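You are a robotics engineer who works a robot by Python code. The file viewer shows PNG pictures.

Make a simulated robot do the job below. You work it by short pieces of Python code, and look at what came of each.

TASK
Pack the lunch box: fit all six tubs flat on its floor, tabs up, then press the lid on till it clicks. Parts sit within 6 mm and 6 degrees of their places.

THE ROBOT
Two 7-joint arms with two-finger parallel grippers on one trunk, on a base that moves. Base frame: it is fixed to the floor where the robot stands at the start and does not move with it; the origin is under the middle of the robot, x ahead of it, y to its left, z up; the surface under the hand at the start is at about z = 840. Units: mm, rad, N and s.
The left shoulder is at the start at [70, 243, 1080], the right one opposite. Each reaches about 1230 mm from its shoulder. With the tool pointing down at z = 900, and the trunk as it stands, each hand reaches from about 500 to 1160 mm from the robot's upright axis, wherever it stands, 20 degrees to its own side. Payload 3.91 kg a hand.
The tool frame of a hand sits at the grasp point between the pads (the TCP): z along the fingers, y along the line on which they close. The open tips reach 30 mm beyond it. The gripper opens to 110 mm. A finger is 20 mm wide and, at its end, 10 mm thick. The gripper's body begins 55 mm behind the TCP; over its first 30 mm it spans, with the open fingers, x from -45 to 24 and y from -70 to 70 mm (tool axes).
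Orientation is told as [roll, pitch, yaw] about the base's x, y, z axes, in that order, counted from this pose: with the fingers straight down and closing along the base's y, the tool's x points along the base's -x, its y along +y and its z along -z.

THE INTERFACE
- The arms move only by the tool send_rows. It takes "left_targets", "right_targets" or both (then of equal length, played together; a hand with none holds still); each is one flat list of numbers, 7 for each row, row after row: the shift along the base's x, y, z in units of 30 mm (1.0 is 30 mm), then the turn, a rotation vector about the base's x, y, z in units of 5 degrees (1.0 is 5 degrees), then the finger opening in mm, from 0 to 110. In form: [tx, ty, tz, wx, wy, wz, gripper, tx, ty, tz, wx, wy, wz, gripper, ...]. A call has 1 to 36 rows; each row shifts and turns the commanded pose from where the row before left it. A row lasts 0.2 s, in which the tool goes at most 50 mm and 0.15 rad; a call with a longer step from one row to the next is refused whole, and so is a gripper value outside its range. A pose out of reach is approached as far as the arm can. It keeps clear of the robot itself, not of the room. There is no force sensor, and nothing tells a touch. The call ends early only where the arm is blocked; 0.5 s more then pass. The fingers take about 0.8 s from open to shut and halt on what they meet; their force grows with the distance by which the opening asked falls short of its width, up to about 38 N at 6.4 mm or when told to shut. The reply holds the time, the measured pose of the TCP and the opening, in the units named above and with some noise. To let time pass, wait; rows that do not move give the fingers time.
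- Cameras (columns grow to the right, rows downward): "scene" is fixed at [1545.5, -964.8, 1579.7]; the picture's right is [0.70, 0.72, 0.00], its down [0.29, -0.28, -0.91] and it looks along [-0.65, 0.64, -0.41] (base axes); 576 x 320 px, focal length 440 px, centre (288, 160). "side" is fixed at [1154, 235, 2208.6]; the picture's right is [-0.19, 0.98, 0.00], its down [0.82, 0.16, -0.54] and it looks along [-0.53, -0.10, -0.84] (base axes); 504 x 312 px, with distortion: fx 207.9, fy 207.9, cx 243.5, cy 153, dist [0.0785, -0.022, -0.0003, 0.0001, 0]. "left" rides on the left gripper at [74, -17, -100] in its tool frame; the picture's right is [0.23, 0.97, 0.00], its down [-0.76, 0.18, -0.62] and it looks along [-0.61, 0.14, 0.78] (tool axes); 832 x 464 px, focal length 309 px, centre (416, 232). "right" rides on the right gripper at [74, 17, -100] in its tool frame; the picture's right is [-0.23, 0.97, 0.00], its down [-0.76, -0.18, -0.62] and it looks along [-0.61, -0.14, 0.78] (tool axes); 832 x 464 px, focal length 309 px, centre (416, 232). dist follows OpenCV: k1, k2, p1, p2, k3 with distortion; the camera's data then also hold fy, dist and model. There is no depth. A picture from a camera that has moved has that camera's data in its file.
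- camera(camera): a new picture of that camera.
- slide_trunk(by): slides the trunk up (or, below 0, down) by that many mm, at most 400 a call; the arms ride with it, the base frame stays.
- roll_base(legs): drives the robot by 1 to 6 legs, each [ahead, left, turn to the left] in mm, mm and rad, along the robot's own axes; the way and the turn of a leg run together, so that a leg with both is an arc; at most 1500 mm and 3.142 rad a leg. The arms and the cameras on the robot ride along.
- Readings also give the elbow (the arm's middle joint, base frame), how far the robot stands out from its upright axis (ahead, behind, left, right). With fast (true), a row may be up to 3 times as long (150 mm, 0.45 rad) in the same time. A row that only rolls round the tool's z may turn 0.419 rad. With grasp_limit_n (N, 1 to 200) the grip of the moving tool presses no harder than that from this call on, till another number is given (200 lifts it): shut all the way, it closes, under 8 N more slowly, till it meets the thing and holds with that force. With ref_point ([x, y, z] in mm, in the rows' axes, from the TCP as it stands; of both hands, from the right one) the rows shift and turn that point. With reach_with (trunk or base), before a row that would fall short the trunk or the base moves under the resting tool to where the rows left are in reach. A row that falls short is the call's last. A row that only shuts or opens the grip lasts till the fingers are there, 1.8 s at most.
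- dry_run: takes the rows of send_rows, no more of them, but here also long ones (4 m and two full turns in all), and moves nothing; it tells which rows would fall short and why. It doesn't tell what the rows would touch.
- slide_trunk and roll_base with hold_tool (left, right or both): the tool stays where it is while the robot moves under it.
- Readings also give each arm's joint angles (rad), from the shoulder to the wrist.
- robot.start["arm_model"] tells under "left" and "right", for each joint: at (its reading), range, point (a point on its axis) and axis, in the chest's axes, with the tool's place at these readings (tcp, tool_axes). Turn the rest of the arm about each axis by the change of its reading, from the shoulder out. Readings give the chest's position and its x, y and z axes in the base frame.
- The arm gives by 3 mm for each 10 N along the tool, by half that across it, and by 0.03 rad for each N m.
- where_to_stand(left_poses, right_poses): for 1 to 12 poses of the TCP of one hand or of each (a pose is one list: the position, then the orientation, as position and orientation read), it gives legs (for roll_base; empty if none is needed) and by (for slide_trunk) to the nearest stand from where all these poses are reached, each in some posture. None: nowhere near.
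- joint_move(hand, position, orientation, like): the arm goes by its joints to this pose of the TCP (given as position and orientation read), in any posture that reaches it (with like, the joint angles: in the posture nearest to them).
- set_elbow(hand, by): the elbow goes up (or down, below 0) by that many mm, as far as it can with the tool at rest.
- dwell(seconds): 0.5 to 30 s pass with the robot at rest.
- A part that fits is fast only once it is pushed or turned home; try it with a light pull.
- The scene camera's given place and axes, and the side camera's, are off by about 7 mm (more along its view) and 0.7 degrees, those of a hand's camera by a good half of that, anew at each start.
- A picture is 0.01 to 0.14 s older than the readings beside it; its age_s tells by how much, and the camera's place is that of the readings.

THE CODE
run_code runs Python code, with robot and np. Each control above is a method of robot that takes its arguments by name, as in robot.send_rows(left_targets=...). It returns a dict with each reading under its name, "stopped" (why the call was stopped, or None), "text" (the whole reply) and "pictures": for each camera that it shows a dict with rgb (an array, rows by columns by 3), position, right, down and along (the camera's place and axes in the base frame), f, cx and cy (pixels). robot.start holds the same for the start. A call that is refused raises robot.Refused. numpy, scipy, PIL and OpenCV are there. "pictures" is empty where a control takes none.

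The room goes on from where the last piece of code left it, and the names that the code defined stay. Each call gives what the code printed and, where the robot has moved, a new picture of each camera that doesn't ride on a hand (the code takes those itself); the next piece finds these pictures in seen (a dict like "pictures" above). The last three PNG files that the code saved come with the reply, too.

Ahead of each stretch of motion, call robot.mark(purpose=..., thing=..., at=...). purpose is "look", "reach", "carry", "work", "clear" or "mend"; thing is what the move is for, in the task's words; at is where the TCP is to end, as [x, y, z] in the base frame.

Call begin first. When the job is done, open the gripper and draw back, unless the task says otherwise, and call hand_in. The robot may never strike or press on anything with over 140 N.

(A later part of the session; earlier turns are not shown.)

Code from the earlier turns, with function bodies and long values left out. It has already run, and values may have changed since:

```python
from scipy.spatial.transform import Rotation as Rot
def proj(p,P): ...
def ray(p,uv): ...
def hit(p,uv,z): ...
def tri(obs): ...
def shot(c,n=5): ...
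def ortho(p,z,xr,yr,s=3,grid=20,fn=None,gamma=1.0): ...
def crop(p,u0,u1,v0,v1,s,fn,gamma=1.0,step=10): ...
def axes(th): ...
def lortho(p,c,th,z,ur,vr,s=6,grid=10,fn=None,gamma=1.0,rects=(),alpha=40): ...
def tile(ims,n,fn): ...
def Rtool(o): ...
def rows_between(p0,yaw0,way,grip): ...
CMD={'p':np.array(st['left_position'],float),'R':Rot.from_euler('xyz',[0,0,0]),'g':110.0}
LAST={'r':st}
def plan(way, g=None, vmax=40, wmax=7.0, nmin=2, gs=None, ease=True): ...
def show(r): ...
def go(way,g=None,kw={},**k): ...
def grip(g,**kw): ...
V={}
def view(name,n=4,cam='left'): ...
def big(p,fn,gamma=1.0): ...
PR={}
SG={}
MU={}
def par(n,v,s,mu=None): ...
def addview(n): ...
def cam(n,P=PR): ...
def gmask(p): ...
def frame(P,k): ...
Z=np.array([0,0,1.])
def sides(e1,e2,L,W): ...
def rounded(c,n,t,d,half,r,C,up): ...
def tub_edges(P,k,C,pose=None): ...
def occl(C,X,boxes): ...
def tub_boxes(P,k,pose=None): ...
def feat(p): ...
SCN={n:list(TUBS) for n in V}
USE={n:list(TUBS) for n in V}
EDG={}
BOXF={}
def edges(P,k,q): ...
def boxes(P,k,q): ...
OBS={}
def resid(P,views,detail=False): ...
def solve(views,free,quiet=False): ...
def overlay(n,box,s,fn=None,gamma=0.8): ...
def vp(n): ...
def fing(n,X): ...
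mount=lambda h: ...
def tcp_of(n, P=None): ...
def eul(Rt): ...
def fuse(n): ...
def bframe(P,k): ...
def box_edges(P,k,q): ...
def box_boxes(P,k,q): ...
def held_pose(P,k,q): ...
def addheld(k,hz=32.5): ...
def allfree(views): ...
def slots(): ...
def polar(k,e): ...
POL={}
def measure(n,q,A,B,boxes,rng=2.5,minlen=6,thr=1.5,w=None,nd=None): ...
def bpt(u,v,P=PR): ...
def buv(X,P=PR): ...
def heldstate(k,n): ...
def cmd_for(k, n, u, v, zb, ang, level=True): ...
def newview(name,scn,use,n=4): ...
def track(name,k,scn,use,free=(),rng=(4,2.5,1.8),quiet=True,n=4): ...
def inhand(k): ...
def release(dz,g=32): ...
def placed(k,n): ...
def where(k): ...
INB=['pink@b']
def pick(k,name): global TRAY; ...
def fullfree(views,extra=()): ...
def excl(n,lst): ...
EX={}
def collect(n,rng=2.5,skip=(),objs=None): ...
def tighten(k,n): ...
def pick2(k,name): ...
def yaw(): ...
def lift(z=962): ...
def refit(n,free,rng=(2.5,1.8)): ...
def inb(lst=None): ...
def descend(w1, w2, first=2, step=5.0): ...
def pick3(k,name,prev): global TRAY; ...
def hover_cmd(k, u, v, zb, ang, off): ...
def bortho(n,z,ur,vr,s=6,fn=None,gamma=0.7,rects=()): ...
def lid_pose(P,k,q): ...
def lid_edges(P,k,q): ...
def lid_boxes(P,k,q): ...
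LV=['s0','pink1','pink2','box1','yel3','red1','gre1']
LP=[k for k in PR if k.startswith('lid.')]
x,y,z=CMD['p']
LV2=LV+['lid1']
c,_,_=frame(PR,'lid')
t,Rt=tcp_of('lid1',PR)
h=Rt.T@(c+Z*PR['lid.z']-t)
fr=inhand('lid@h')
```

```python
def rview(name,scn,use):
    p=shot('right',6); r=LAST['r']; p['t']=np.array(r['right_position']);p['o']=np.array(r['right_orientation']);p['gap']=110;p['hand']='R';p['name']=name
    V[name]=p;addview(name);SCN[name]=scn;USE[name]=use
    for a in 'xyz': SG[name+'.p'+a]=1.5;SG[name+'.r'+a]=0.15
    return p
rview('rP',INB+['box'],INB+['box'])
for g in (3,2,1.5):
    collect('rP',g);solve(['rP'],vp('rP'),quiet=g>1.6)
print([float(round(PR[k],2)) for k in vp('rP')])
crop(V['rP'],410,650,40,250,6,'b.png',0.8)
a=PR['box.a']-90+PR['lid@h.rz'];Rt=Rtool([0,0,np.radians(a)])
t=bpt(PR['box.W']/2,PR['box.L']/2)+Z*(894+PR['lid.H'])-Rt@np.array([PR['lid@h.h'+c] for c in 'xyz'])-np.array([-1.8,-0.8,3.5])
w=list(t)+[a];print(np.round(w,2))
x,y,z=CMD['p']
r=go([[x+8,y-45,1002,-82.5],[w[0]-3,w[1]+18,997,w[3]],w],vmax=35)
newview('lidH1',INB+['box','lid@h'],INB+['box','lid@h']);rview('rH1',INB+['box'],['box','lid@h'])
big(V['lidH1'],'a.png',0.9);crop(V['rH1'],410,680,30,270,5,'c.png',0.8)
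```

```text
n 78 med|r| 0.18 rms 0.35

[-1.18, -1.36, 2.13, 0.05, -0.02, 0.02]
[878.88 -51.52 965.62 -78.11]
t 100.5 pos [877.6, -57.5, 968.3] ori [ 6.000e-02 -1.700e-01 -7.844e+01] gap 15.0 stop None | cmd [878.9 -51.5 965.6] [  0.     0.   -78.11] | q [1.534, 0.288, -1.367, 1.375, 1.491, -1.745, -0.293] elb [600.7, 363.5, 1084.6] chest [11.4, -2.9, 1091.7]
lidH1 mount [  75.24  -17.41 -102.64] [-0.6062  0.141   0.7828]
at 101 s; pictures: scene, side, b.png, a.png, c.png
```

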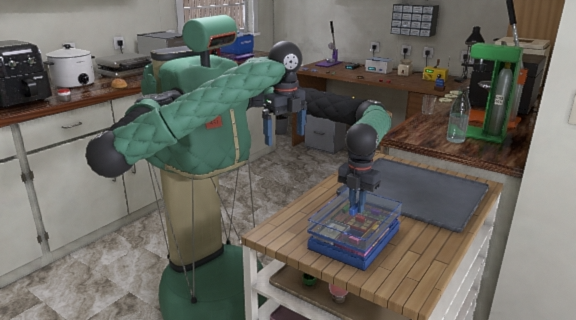

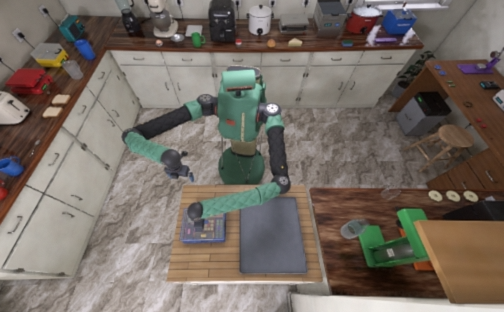

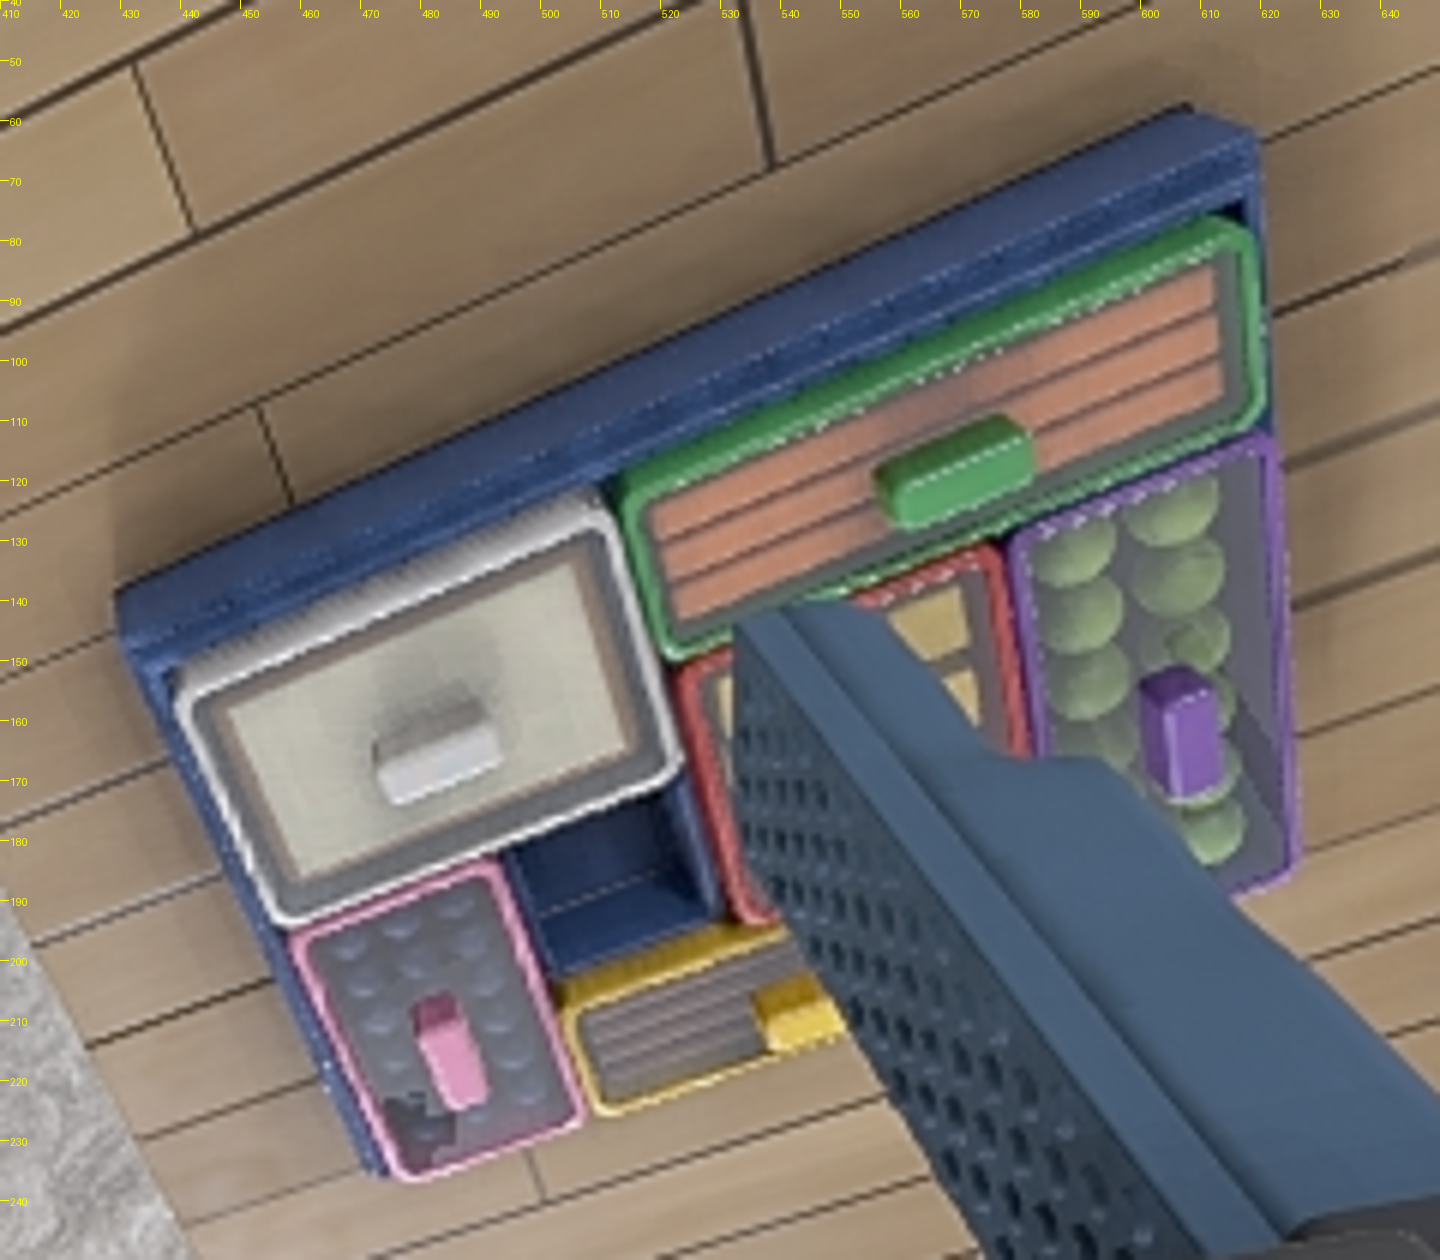

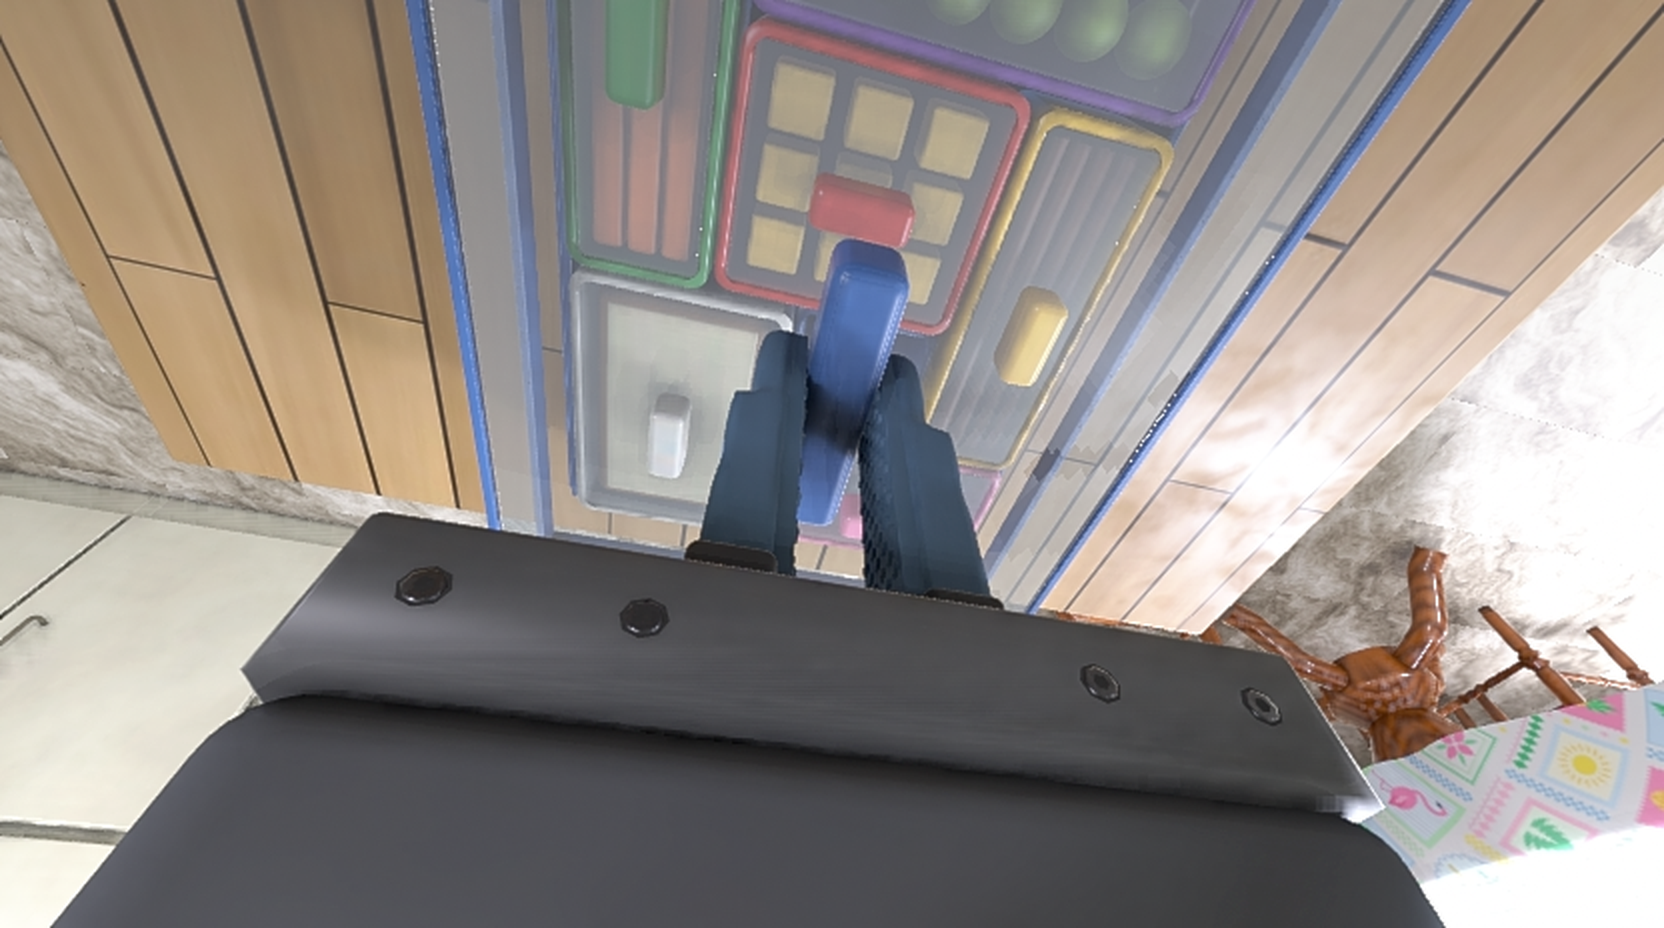

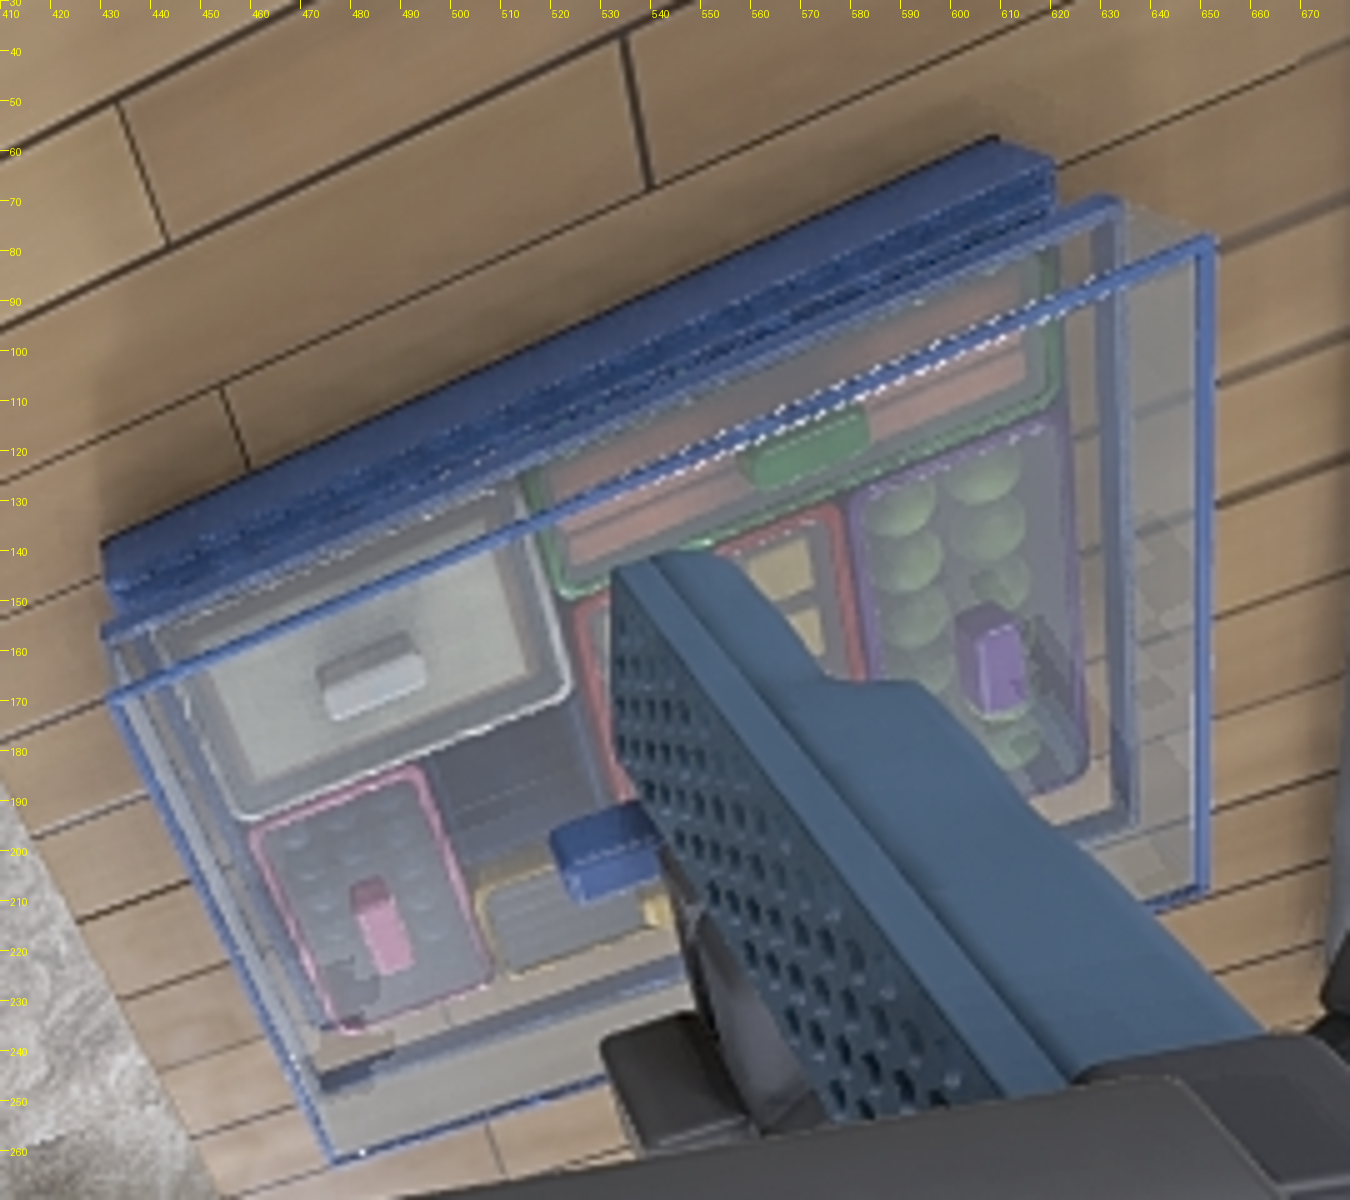

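```python
def lidstate(c,e1,e2,up,tag):
    cb=c-up*PR['lid.H'];_,b1,b2=frame(PR,'box')
    a=(np.degrees(np.arctan2(e1[1],e1[0]))-PR['box.a']+90+90)%180-90
    off=buv(cb)-[PR['box.W']/2,PR['box.L']/2]
    print(tag,'lid bottom off(u,v)',off.round(2),'z',cb[2].round(1),'top',c[2].round(1),'ang',round(a,2),'lean(u,v)',np.degrees([up@b2,up@b1]).round(2)); return off,a,cb[2]
def lidL(n):
    for a in 'xyz': SG[n+'.p'+a]=1.5;SG[n+'.r'+a]=0.12
    USE[n]=INB+['lid@h'];fr=inhand('lid@h')
    for g in (5,3,1.8):
        collect(n,g);solve([n],vp(n)+fr,quiet=True)
    r=resid(PR,[n])*0.4
    print('fit n',len(r),'med',np.median(abs(r)).round(2),'dv',[float(round(PR[j],2)) for j in vp(n)],{j:round(float(PR[j]),2) for j in fr})
    t,Rt=tcp_of(n,PR); print('tcp',t.round(1),'minus cmd',(t-CMD['p']).round(1),eul(Rt).round(2))
    return lidstate(*held_pose(PR,'lid@h',V[n]),'left ')
_lp=lid_pose
def lid_pose(P,k,q):
    if k!='lid@w': return _lp(P,k,q)
    Rm=Rot.from_euler('xyz',[P[k+'.rx'],P[k+'.ry'],P[k+'.a']],degrees=True).as_matrix()
    return np.array([P[k+'.x'],P[k+'.y'],P[k+'.z']]),Rm[:,0],Rm[:,1],Rm[:,2]
EDG['lid@w']=lid_edges;BOXF['lid@w']=lid_boxes
def lidR(n,c,a,zs=0.7):
    for k,v,s in [('x',c[0],4),('y',c[1],4),('z',c[2],zs),('a',a,1),('rx',0,0.3),('ry',0,0.3)]: par('lid@w.'+k,v,s)
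    fr=['lid@w.'+k for k in ['x','y','z','a','rx','ry']]
    SCN[n]=INB+['box'];USE[n]=INB+['box']
    EX[n]=[('box',e+str(i)) for e in['in','out','flo','pin','pout','pbot'] for i in range(4)]+[('lid@w',e+str(i)) for e in['bot','tab','tbb'] for i in range(4)]
    for g in (3,2,1.5): collect(n,g);solve([n],vp(n),quiet=True)
    keep=list(OBS[n]);SCN[n]=[]
    for g in (3,2,1.5):
        collect(n,g,objs=['lid@w']);OBS[n]=OBS[n]+keep;solve([n],vp(n)+fr,quiet=True)
    USE[n]=INB+['box','lid@w']
    r=resid(PR,[n])*0.4;print('fit n',len(r),'med',np.median(abs(r)).round(2),'dv',[float(round(PR[j],2)) for j in vp(n)])
    return lidstate(*lid_pose(PR,'lid@w',None),'right')
o=lidL('lidH1');c,e1,_,_=held_pose(PR,'lid@h',V['lidH1'])
lidR('rH1',c,np.degrees(np.arctan2(e1[1],e1[0])))
overlay('lidH1',(180,760,0,310),3,'a.png');overlay('rH1',(410,680,30,270),5,'c.png')
```

```text
fit n 204 med 0.17 dv [0.7, 0.87, 1.09, 0.13, 0.1, 0.08] {'lid@h.hx': -0.32, 'lid@h.hy': 0.33, 'lid@h.hz': 33.13, 'lid@h.rx': 0.09, 'lid@h.ry': 0.22, 'lid@h.rz': -0.13}
tcp [877.9 -56.  970.6] minus cmd [-1.  -4.5  5. ] [-7.000e-02  2.000e-02 -7.836e+01]
left  lid bottom off(u,v) [-3.16 -0.16] z 895.4 top 937.5 ang -0.31 lean(u,v) [-0.24  0.16]
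fit n 112 med 0.15 dv [-0.45, -0.93, 2.75, 0.13, -0.02, 0.1]
right lid bottom off(u,v) [-3.41 -0.84] z 896.4 top 938.6 ang -0.49 lean(u,v) [-0.05 -0.02]
at 101 s; pictures: a.png, c.png
```

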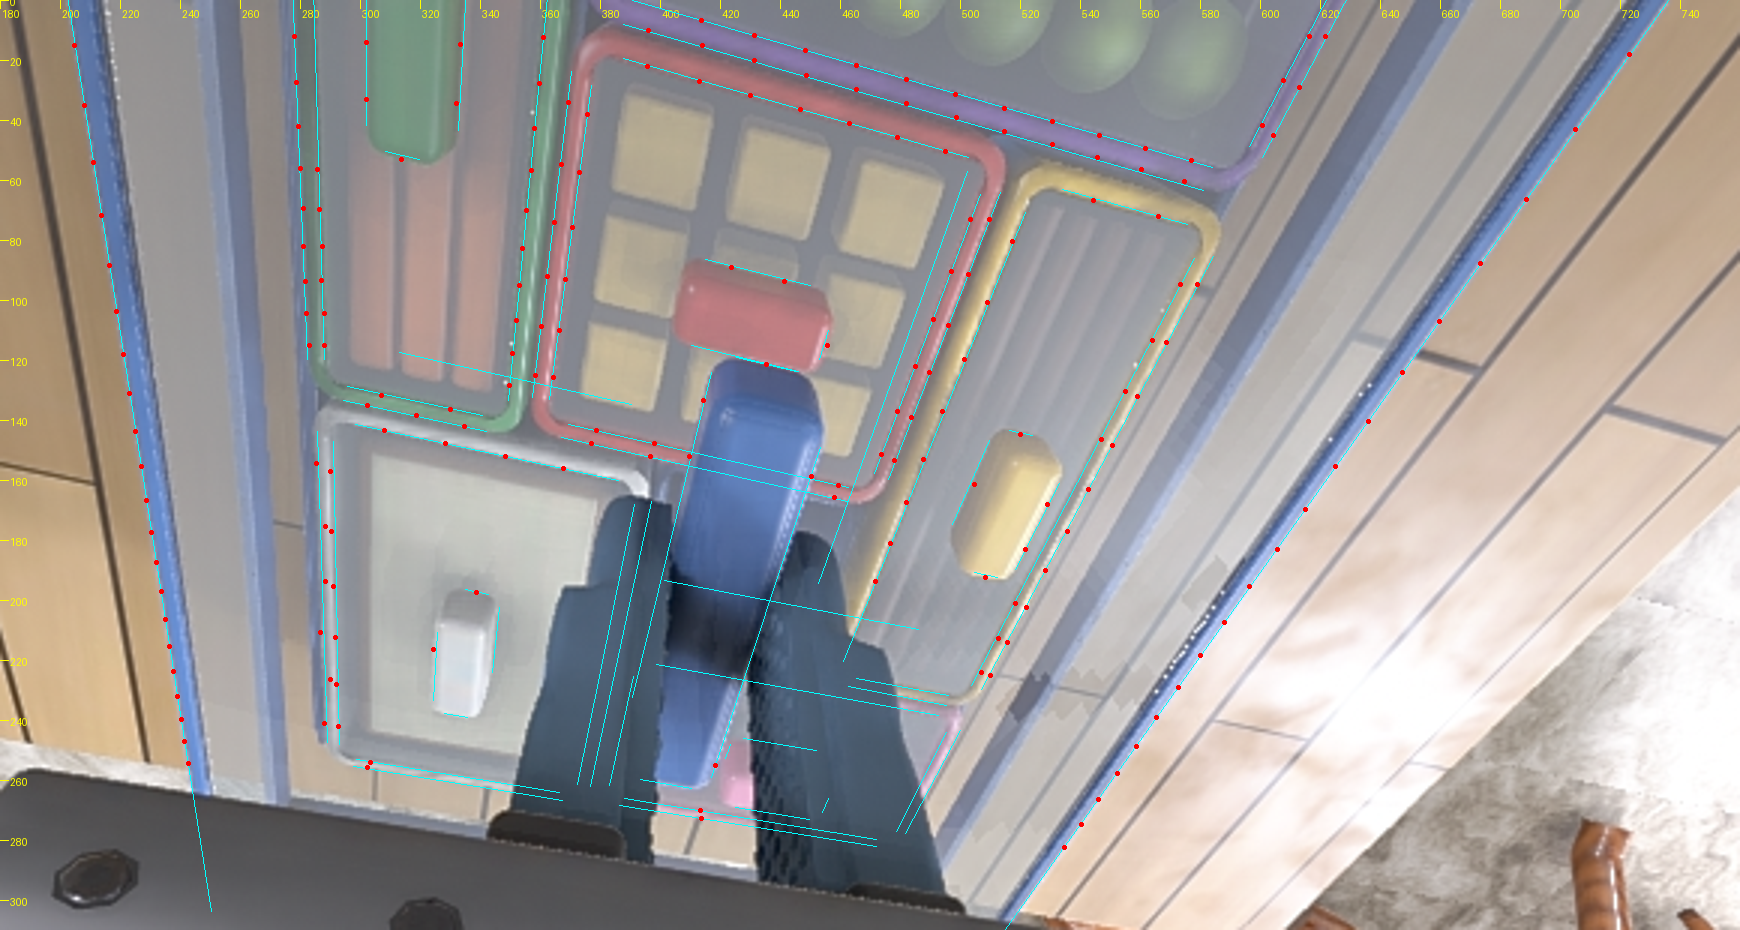

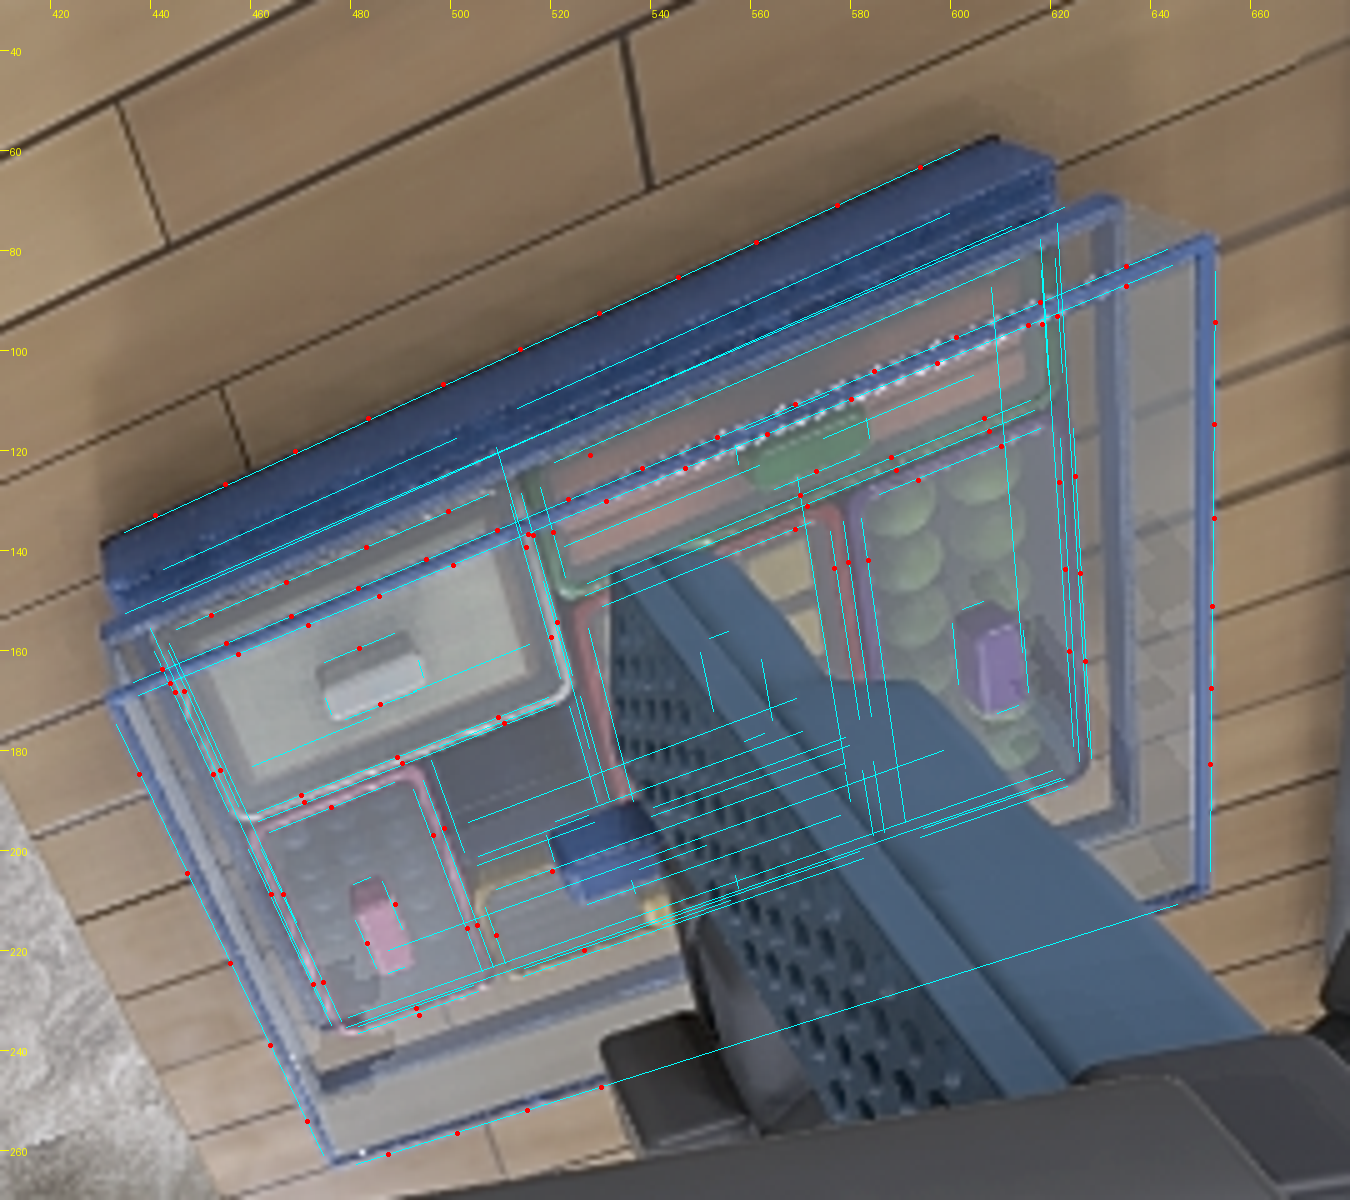

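```python
def shifted(du,dv,dz,da=0):
    _,b1,b2=frame(PR,'box'); e=CMD['R'].as_euler('xyz',degrees=True)
    return list(CMD['p']+b2*du+b1*dv+Z*dz)+[e[2]+da,e[0],e[1]]
r=descend(shifted(3.0,0.7,-4,0.38),shifted(3.0,0.7,-15,0.38),first=1)
def lidlook(i):
    newview('lidH%d'%i,INB+['box','lid@h'],INB+['lid@h']);rview('rH%d'%i,INB+['box'],['box'])
    lidL('lidH%d'%i);c,e1,_,_=held_pose(PR,'lid@h',V['lidH%d'%i])
    lidR('rH%d'%i,c,np.degrees(np.arctan2(e1[1],e1[0])))
lidlook(2)
big(V['lidH2'],'a.png',0.9);crop(V['rH2'],410,680,30,270,5,'c.png',0.7)
```

```text
t 102.5 pos [875.0, -50.2, 953.3] ori [ -0.11  -0.23 -77.98] gap 15.0 stop None | cmd [878.9 -48.4 950.6] [  0.     0.   -77.73] | q [1.517, 0.3, -1.37, 1.389, 1.477, -1.733, -0.286] elb [597.7, 367.1, 1067.4] chest [11.6, -2.8, 1091.5]
lidH2 mount [  75.19  -16.21 -100.77] [-0.6042  0.1437  0.7838]
fit n 205 med 0.21 dv [1.33, -0.51, 0.63, 0.27, 0.02, 0.18] {'lid@h.hx': -0.17, 'lid@h.hy': 0.64, 'lid@h.hz': 33.23, 'lid@h.rx': 0.08, 'lid@h.ry': 0.2, 'lid@h.rz': -0.12}
tcp [876.6 -49.8 954.2] minus cmd [-2.3 -1.4  3.6] [-4.000e-02  1.600e-01 -7.779e+01]
left  lid bottom off(u,v) [3.45 0.27] z 878.8 top 920.9 ang 0.24 lean(u,v) [-0.35  0.12]
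fit n 114 med 0.18 dv [-0.73, 0.14, 1.41, 0.07, -0.03, 0.15]
right lid bottom off(u,v) [ 3.21 -0.34] z 880.1 top 922.3 ang 0.14 lean(u,v) [-0.17 -0.13]
at 102 s; pictures: scene, side, a.png, c.png
```

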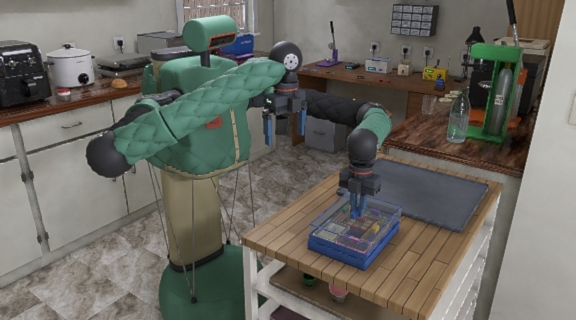

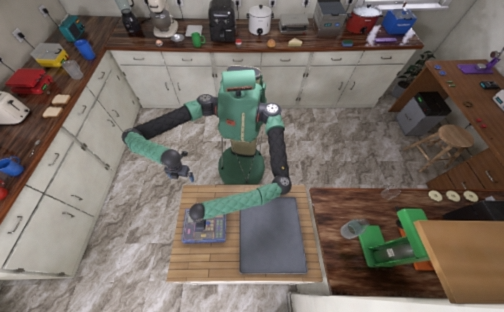

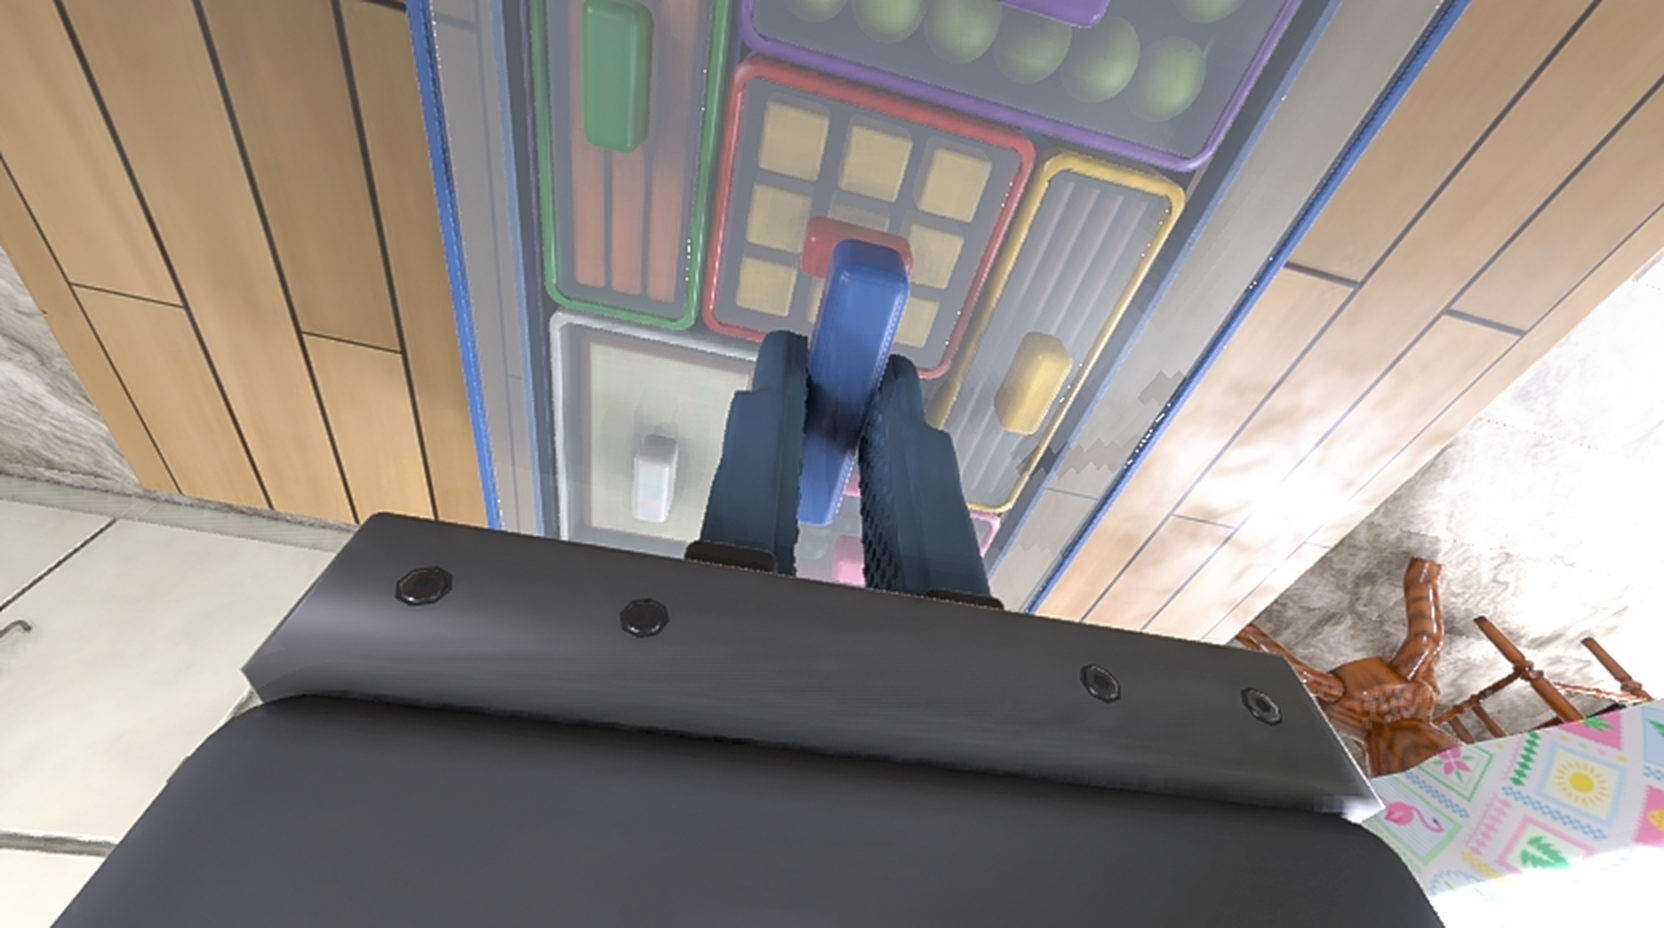

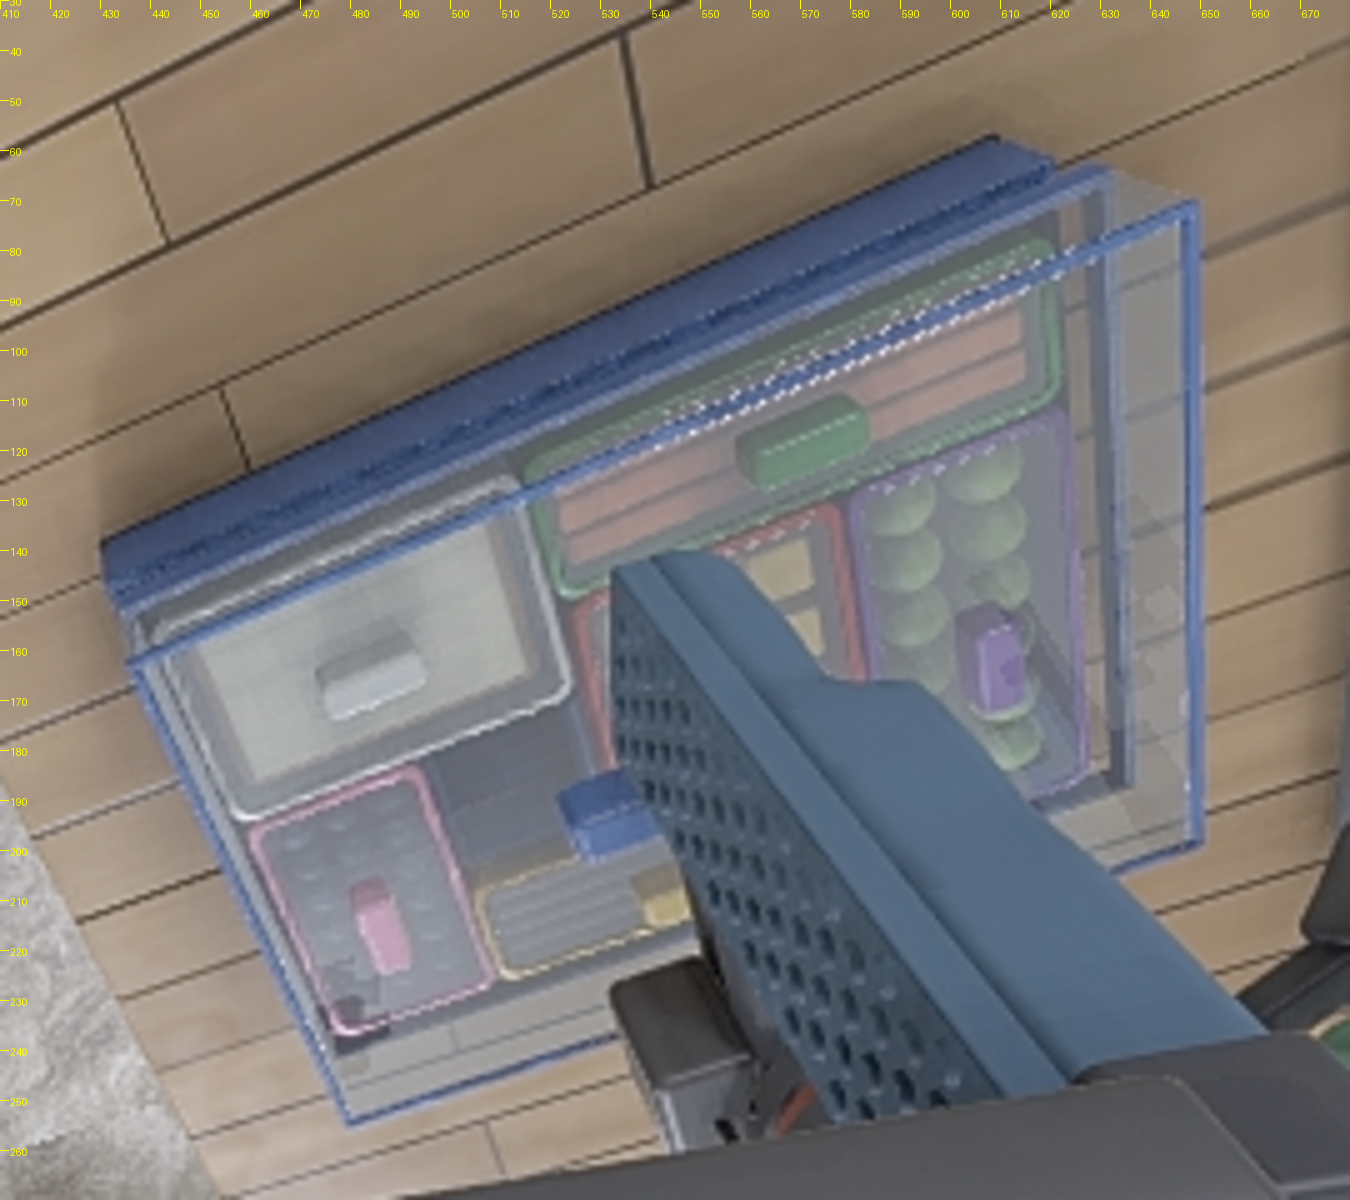

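```python
r=go([shifted(-3.0,0.2,0,-0.15)],nmin=2)
lidlook(3)
```

```text
t 103.3 pos [878.3, -53.4, 954.1] ori [ -0.11  -0.23 -77.98] gap 15.0 stop None | cmd [879.8 -51.3 950.6] [  0.     0.   -77.88] | q [1.517, 0.297, -1.37, 1.384, 1.477, -1.735, -0.286] elb [597.4, 368.1, 1071.6] chest [11.7, -2.9, 1091.5]
lidH3 mount [ 74.68 -17.14 -99.27] [-0.605   0.1428  0.7833]
fit n 206 med 0.23 dv [-0.63, 0.94, 0.37, 0.35, 0.03, 0.16] {'lid@h.hx': 0.05, 'lid@h.hy': 0.65, 'lid@h.hz': 33.33, 'lid@h.rx': 0.1, 'lid@h.ry': 0.19, 'lid@h.rz': -0.12}
tcp [877.5 -52.  954. ] minus cmd [-2.2 -0.7  3.4] [ -0.08   0.2  -77.8 ]
left  lid bottom off(u,v) [1.43 0.63] z 878.5 top 920.7 ang 0.23 lean(u,v) [-0.4   0.19]
fit n 114 med 0.17 dv [-0.75, 0.07, 1.36, 0.08, -0.03, 0.17]
right lid bottom off(u,v) [ 1.03 -0.  ] z 879.8 top 922.0 ang 0.1 lean(u,v) [-0.13 -0.07]
at 103 s; pictures: scene, side
```

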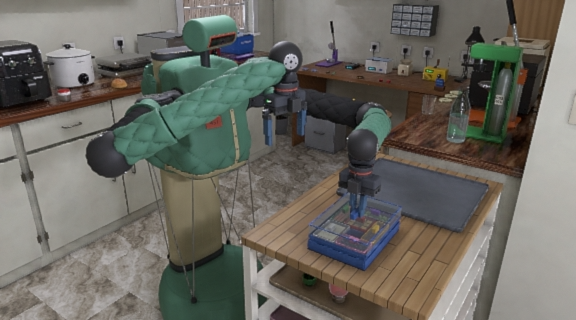

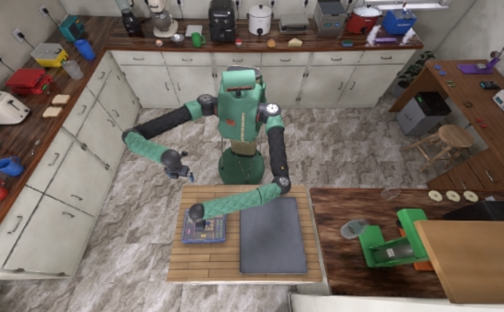

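```python
r=descend(shifted(-1.1,-0.2,0,-0.15),shifted(-1.1,-0.2,-8,-0.15),first=2,step=3)
PR['lid@h.hx']=-0.6
lidlook(4)
crop(V['rH4'],410,680,30,270,5,'c.png',0.7)
```

```text
t 104.8 pos [876.5, -53.9, 944.9] ori [ -0.11  -0.23 -77.98] gap 15.0 stop None | cmd [879.8 -52.4 942.6] [  0.     0.   -78.03] | q [1.508, 0.295, -1.374, 1.384, 1.47, -1.728, -0.286] elb [600.0, 366.4, 1065.9] chest [11.7, -2.9, 1091.5]
lidH4 mount [ 72.79 -16.92 -99.46] [-0.6054  0.1436  0.7828]
fit n 210 med 0.28 dv [0.51, 0.57, 0.79, 0.31, 0.02, 0.16] {'lid@h.hx': -0.06, 'lid@h.hy': 0.71, 'lid@h.hz': 33.11, 'lid@h.rx': 0.08, 'lid@h.ry': 0.05, 'lid@h.rz': -0.18}
tcp [877.2 -53.8 945.3] minus cmd [-2.6 -1.3  2.7] [-6.000e-02  1.500e-01 -7.779e+01]
left  lid bottom off(u,v) [-0.54  0.05] z 870.1 top 912.2 ang 0.3 lean(u,v) [-0.19  0.14]
fit n 115 med 0.17 dv [0.7, 0.37, 1.59, 0.09, 0.13, 0.1]
right lid bottom off(u,v) [-0.76 -0.33] z 871.1 top 913.2 ang 0.04 lean(u,v) [-0.14  0.16]
at 105 s; pictures: scene, side, c.png
```

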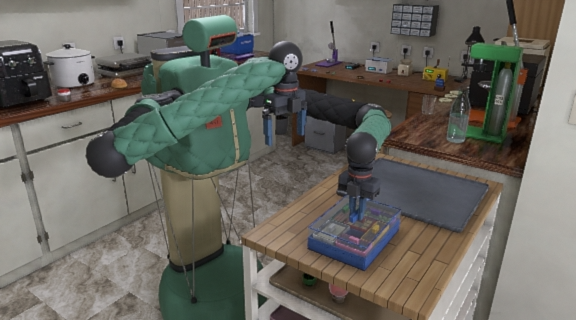

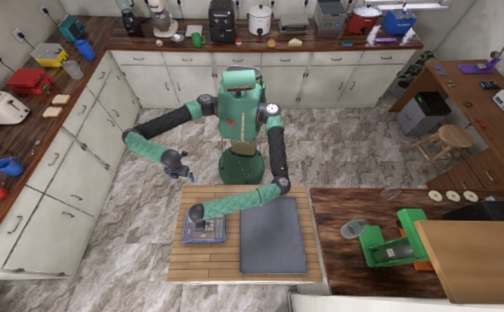

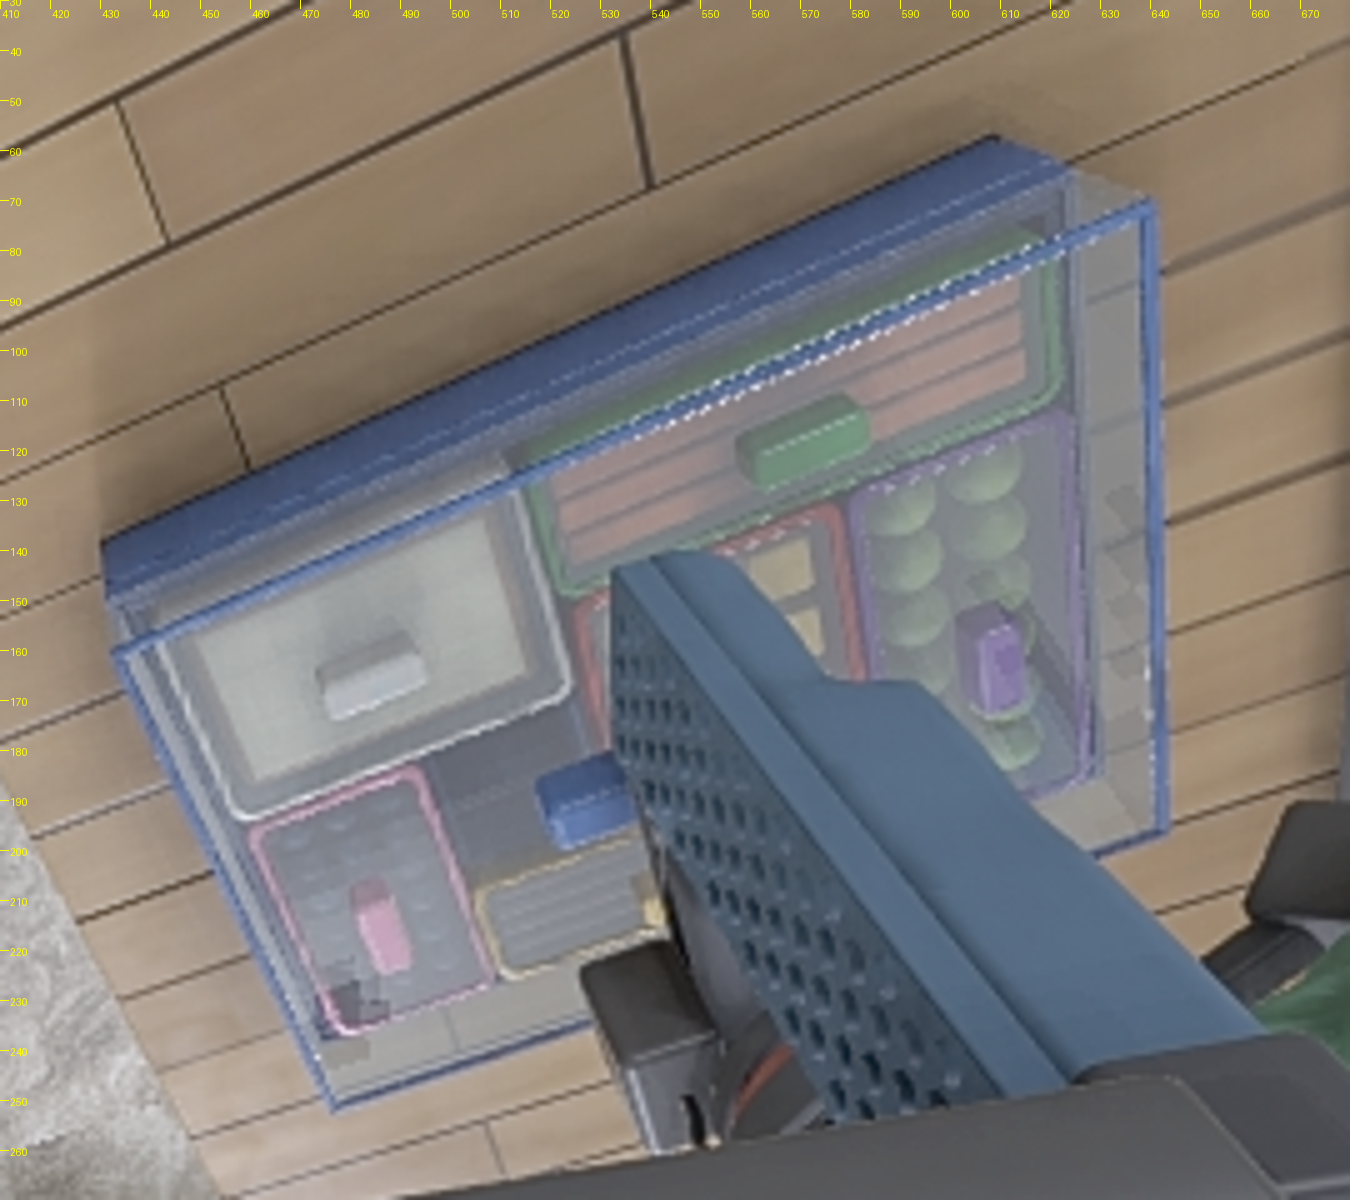

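```python
print('ledge B',tri([(cam('box1'),np.array([436.8,52.])),(cam('r0'),np.array([618.5,62.]))]))
X,_=tri([(cam('box1'),np.array([97.,95.3])),(cam('r0'),np.array([429.5,146.3]))]);print('ledge A',X,buv(X),_)
for z in (862,864,866,868,870): print(z,buv(hit(cam('box1'),(97,95.3),z)).round(1),buv(hit(cam('s0'),(116.5,171.7),z)).round(1),buv(hit(cam('greR'),(759.5,100.5),z)).round(1))
print('lip',buv(hit(cam('box1'),(96.5,105),877.15)).round(1),buv(hit(cam('greR'),(760.5,113),877.15)).round(1))
robot.mark(purpose='work',thing='lid',at=[877.5,-53.5,940])
r=go([shifted(0.3,0.1,-9)],vmax=3)
PR['lid@h.hx']=-0.6
lidlook(5)
```

```text
ledge B (array([763.9473293 ,  48.91271974, 868.14190987]), [array([-0.13,  0.3 ]), array([ 0.07, -0.18])])
ledge A [ 814.92291719 -191.80594316  868.47104275] [-6.54553646 -8.18861245] [array([0.01, 0.13]), array([-0.01, -0.07])]
862 [-13.   -7.3] [233.6 175.6] [240.7 178.2]
864 [-11.   -7.6] [235.7 174.5] [240.8 176. ]
866 [-9.  -7.9] [237.8 173.4] [240.8 173.8]
868 [-7.  -8.2] [239.9 172.3] [240.9 171.7]
870 [-5.  -8.5] [242.1 171.2] [240.9 169.5]
lip [-3.  -3.6] [236.8 167.1]
t 105.8 pos [876.3, -54.9, 943.4] ori [ -0.11  -0.34 -77.98] gap 15.0 stop None | cmd [879.8 -52.1 933.6] [  0.     0.   -78.03] | q [1.504, 0.293, -1.372, 1.381, 1.466, -1.724, -0.29] elb [600.3, 364.3, 1064.5] chest [10.5, -1.7, 1091.8]
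lidH5 mount [  74.22  -16.48 -102.11] [-0.6044  0.1443  0.7836]
fit n 208 med 0.27 dv [0.29, 1.17, 0.74, 0.32, 0.01, 0.19] {'lid@h.hx': -0.03, 'lid@h.hy': 0.79, 'lid@h.hz': 33.12, 'lid@h.rx': 0.13, 'lid@h.ry': 0.08, 'lid@h.rz': -0.14}
tcp [876.9 -53.4 945.1] minus cmd [-3.  -1.2 11.5] [-2.000e-02  8.000e-02 -7.776e+01]
left  lid bottom off(u,v) [-0.09 -0.07] z 869.8 top 911.9 ang 0.29 lean(u,v) [-0.16  0.15]
fit n 116 med 0.17 dv [0.9, -0.7, 2.77, 0.14, 0.06, 0.05]
right lid bottom off(u,v) [-0.27 -0.5 ] z 870.8 top 913.0 ang 0.08 lean(u,v) [-0.1   0.09]
at 106 s; pictures: scene, side
```

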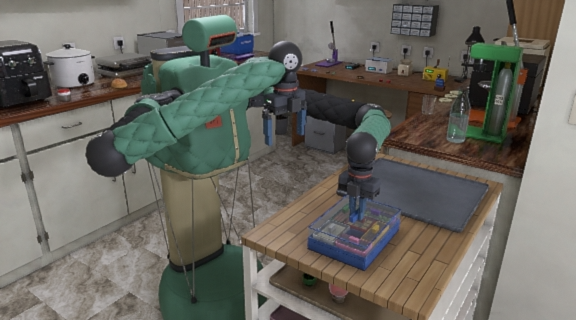

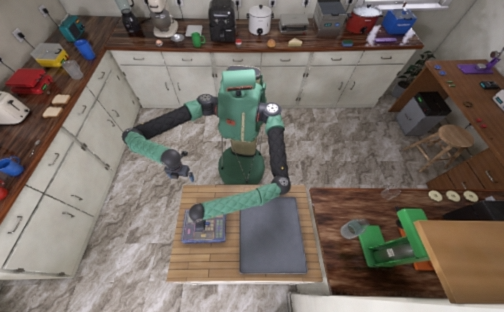

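```python
SA=shot('scene',10)
r=go([shifted(0,0,-6)],vmax=3)
PR['lid@h.hx']=-0.6
lidlook(6)
SB=shot('scene',10)
tile([crop(V['rH5'],590,650,50,100,10,None,0.7),crop(V['rH6'],590,650,50,100,10,None,0.7),crop(SA,335,395,230,280,10,None,0.7),crop(SB,335,395,230,280,10,None,0.7)],2,'c.png')
```

```text
t 106.4 pos [876.3, -54.9, 943.4] ori [  0.    -0.34 -77.98] gap 15.0 stop None | cmd [879.8 -52.1 927.6] [  0.     0.   -78.03] | q [1.503, 0.291, -1.37, 1.377, 1.464, -1.724, -0.291] elb [597.1, 364.3, 1063.0] chest [9.9, -2.2, 1091.5]
lidH6 mount [  74.24  -16.37 -102.05] [-0.6045  0.1432  0.7836]
fit n 209 med 0.29 dv [0.3, 1.2, 0.74, 0.3, 0.02, 0.19] {'lid@h.hx': -0.05, 'lid@h.hy': 0.72, 'lid@h.hz': 33.11, 'lid@h.rx': 0.15, 'lid@h.ry': 0.09, 'lid@h.rz': -0.15}
tcp [876.9 -53.3 945. ] minus cmd [-3.  -1.2 17.4] [ 4.000e-02  6.000e-02 -7.777e+01]
left  lid bottom off(u,v) [-0.1  -0.08] z 869.8 top 911.9 ang 0.29 lean(u,v) [-0.15  0.11]
fit n 116 med 0.17 dv [1.04, -0.65, 2.82, 0.13, 0.07, 0.06]
right lid bottom off(u,v) [-0.31 -0.45] z 870.7 top 912.9 ang 0.07 lean(u,v) [-0.07  0.1 ]
at 106 s; pictures: scene, side, c.png
```

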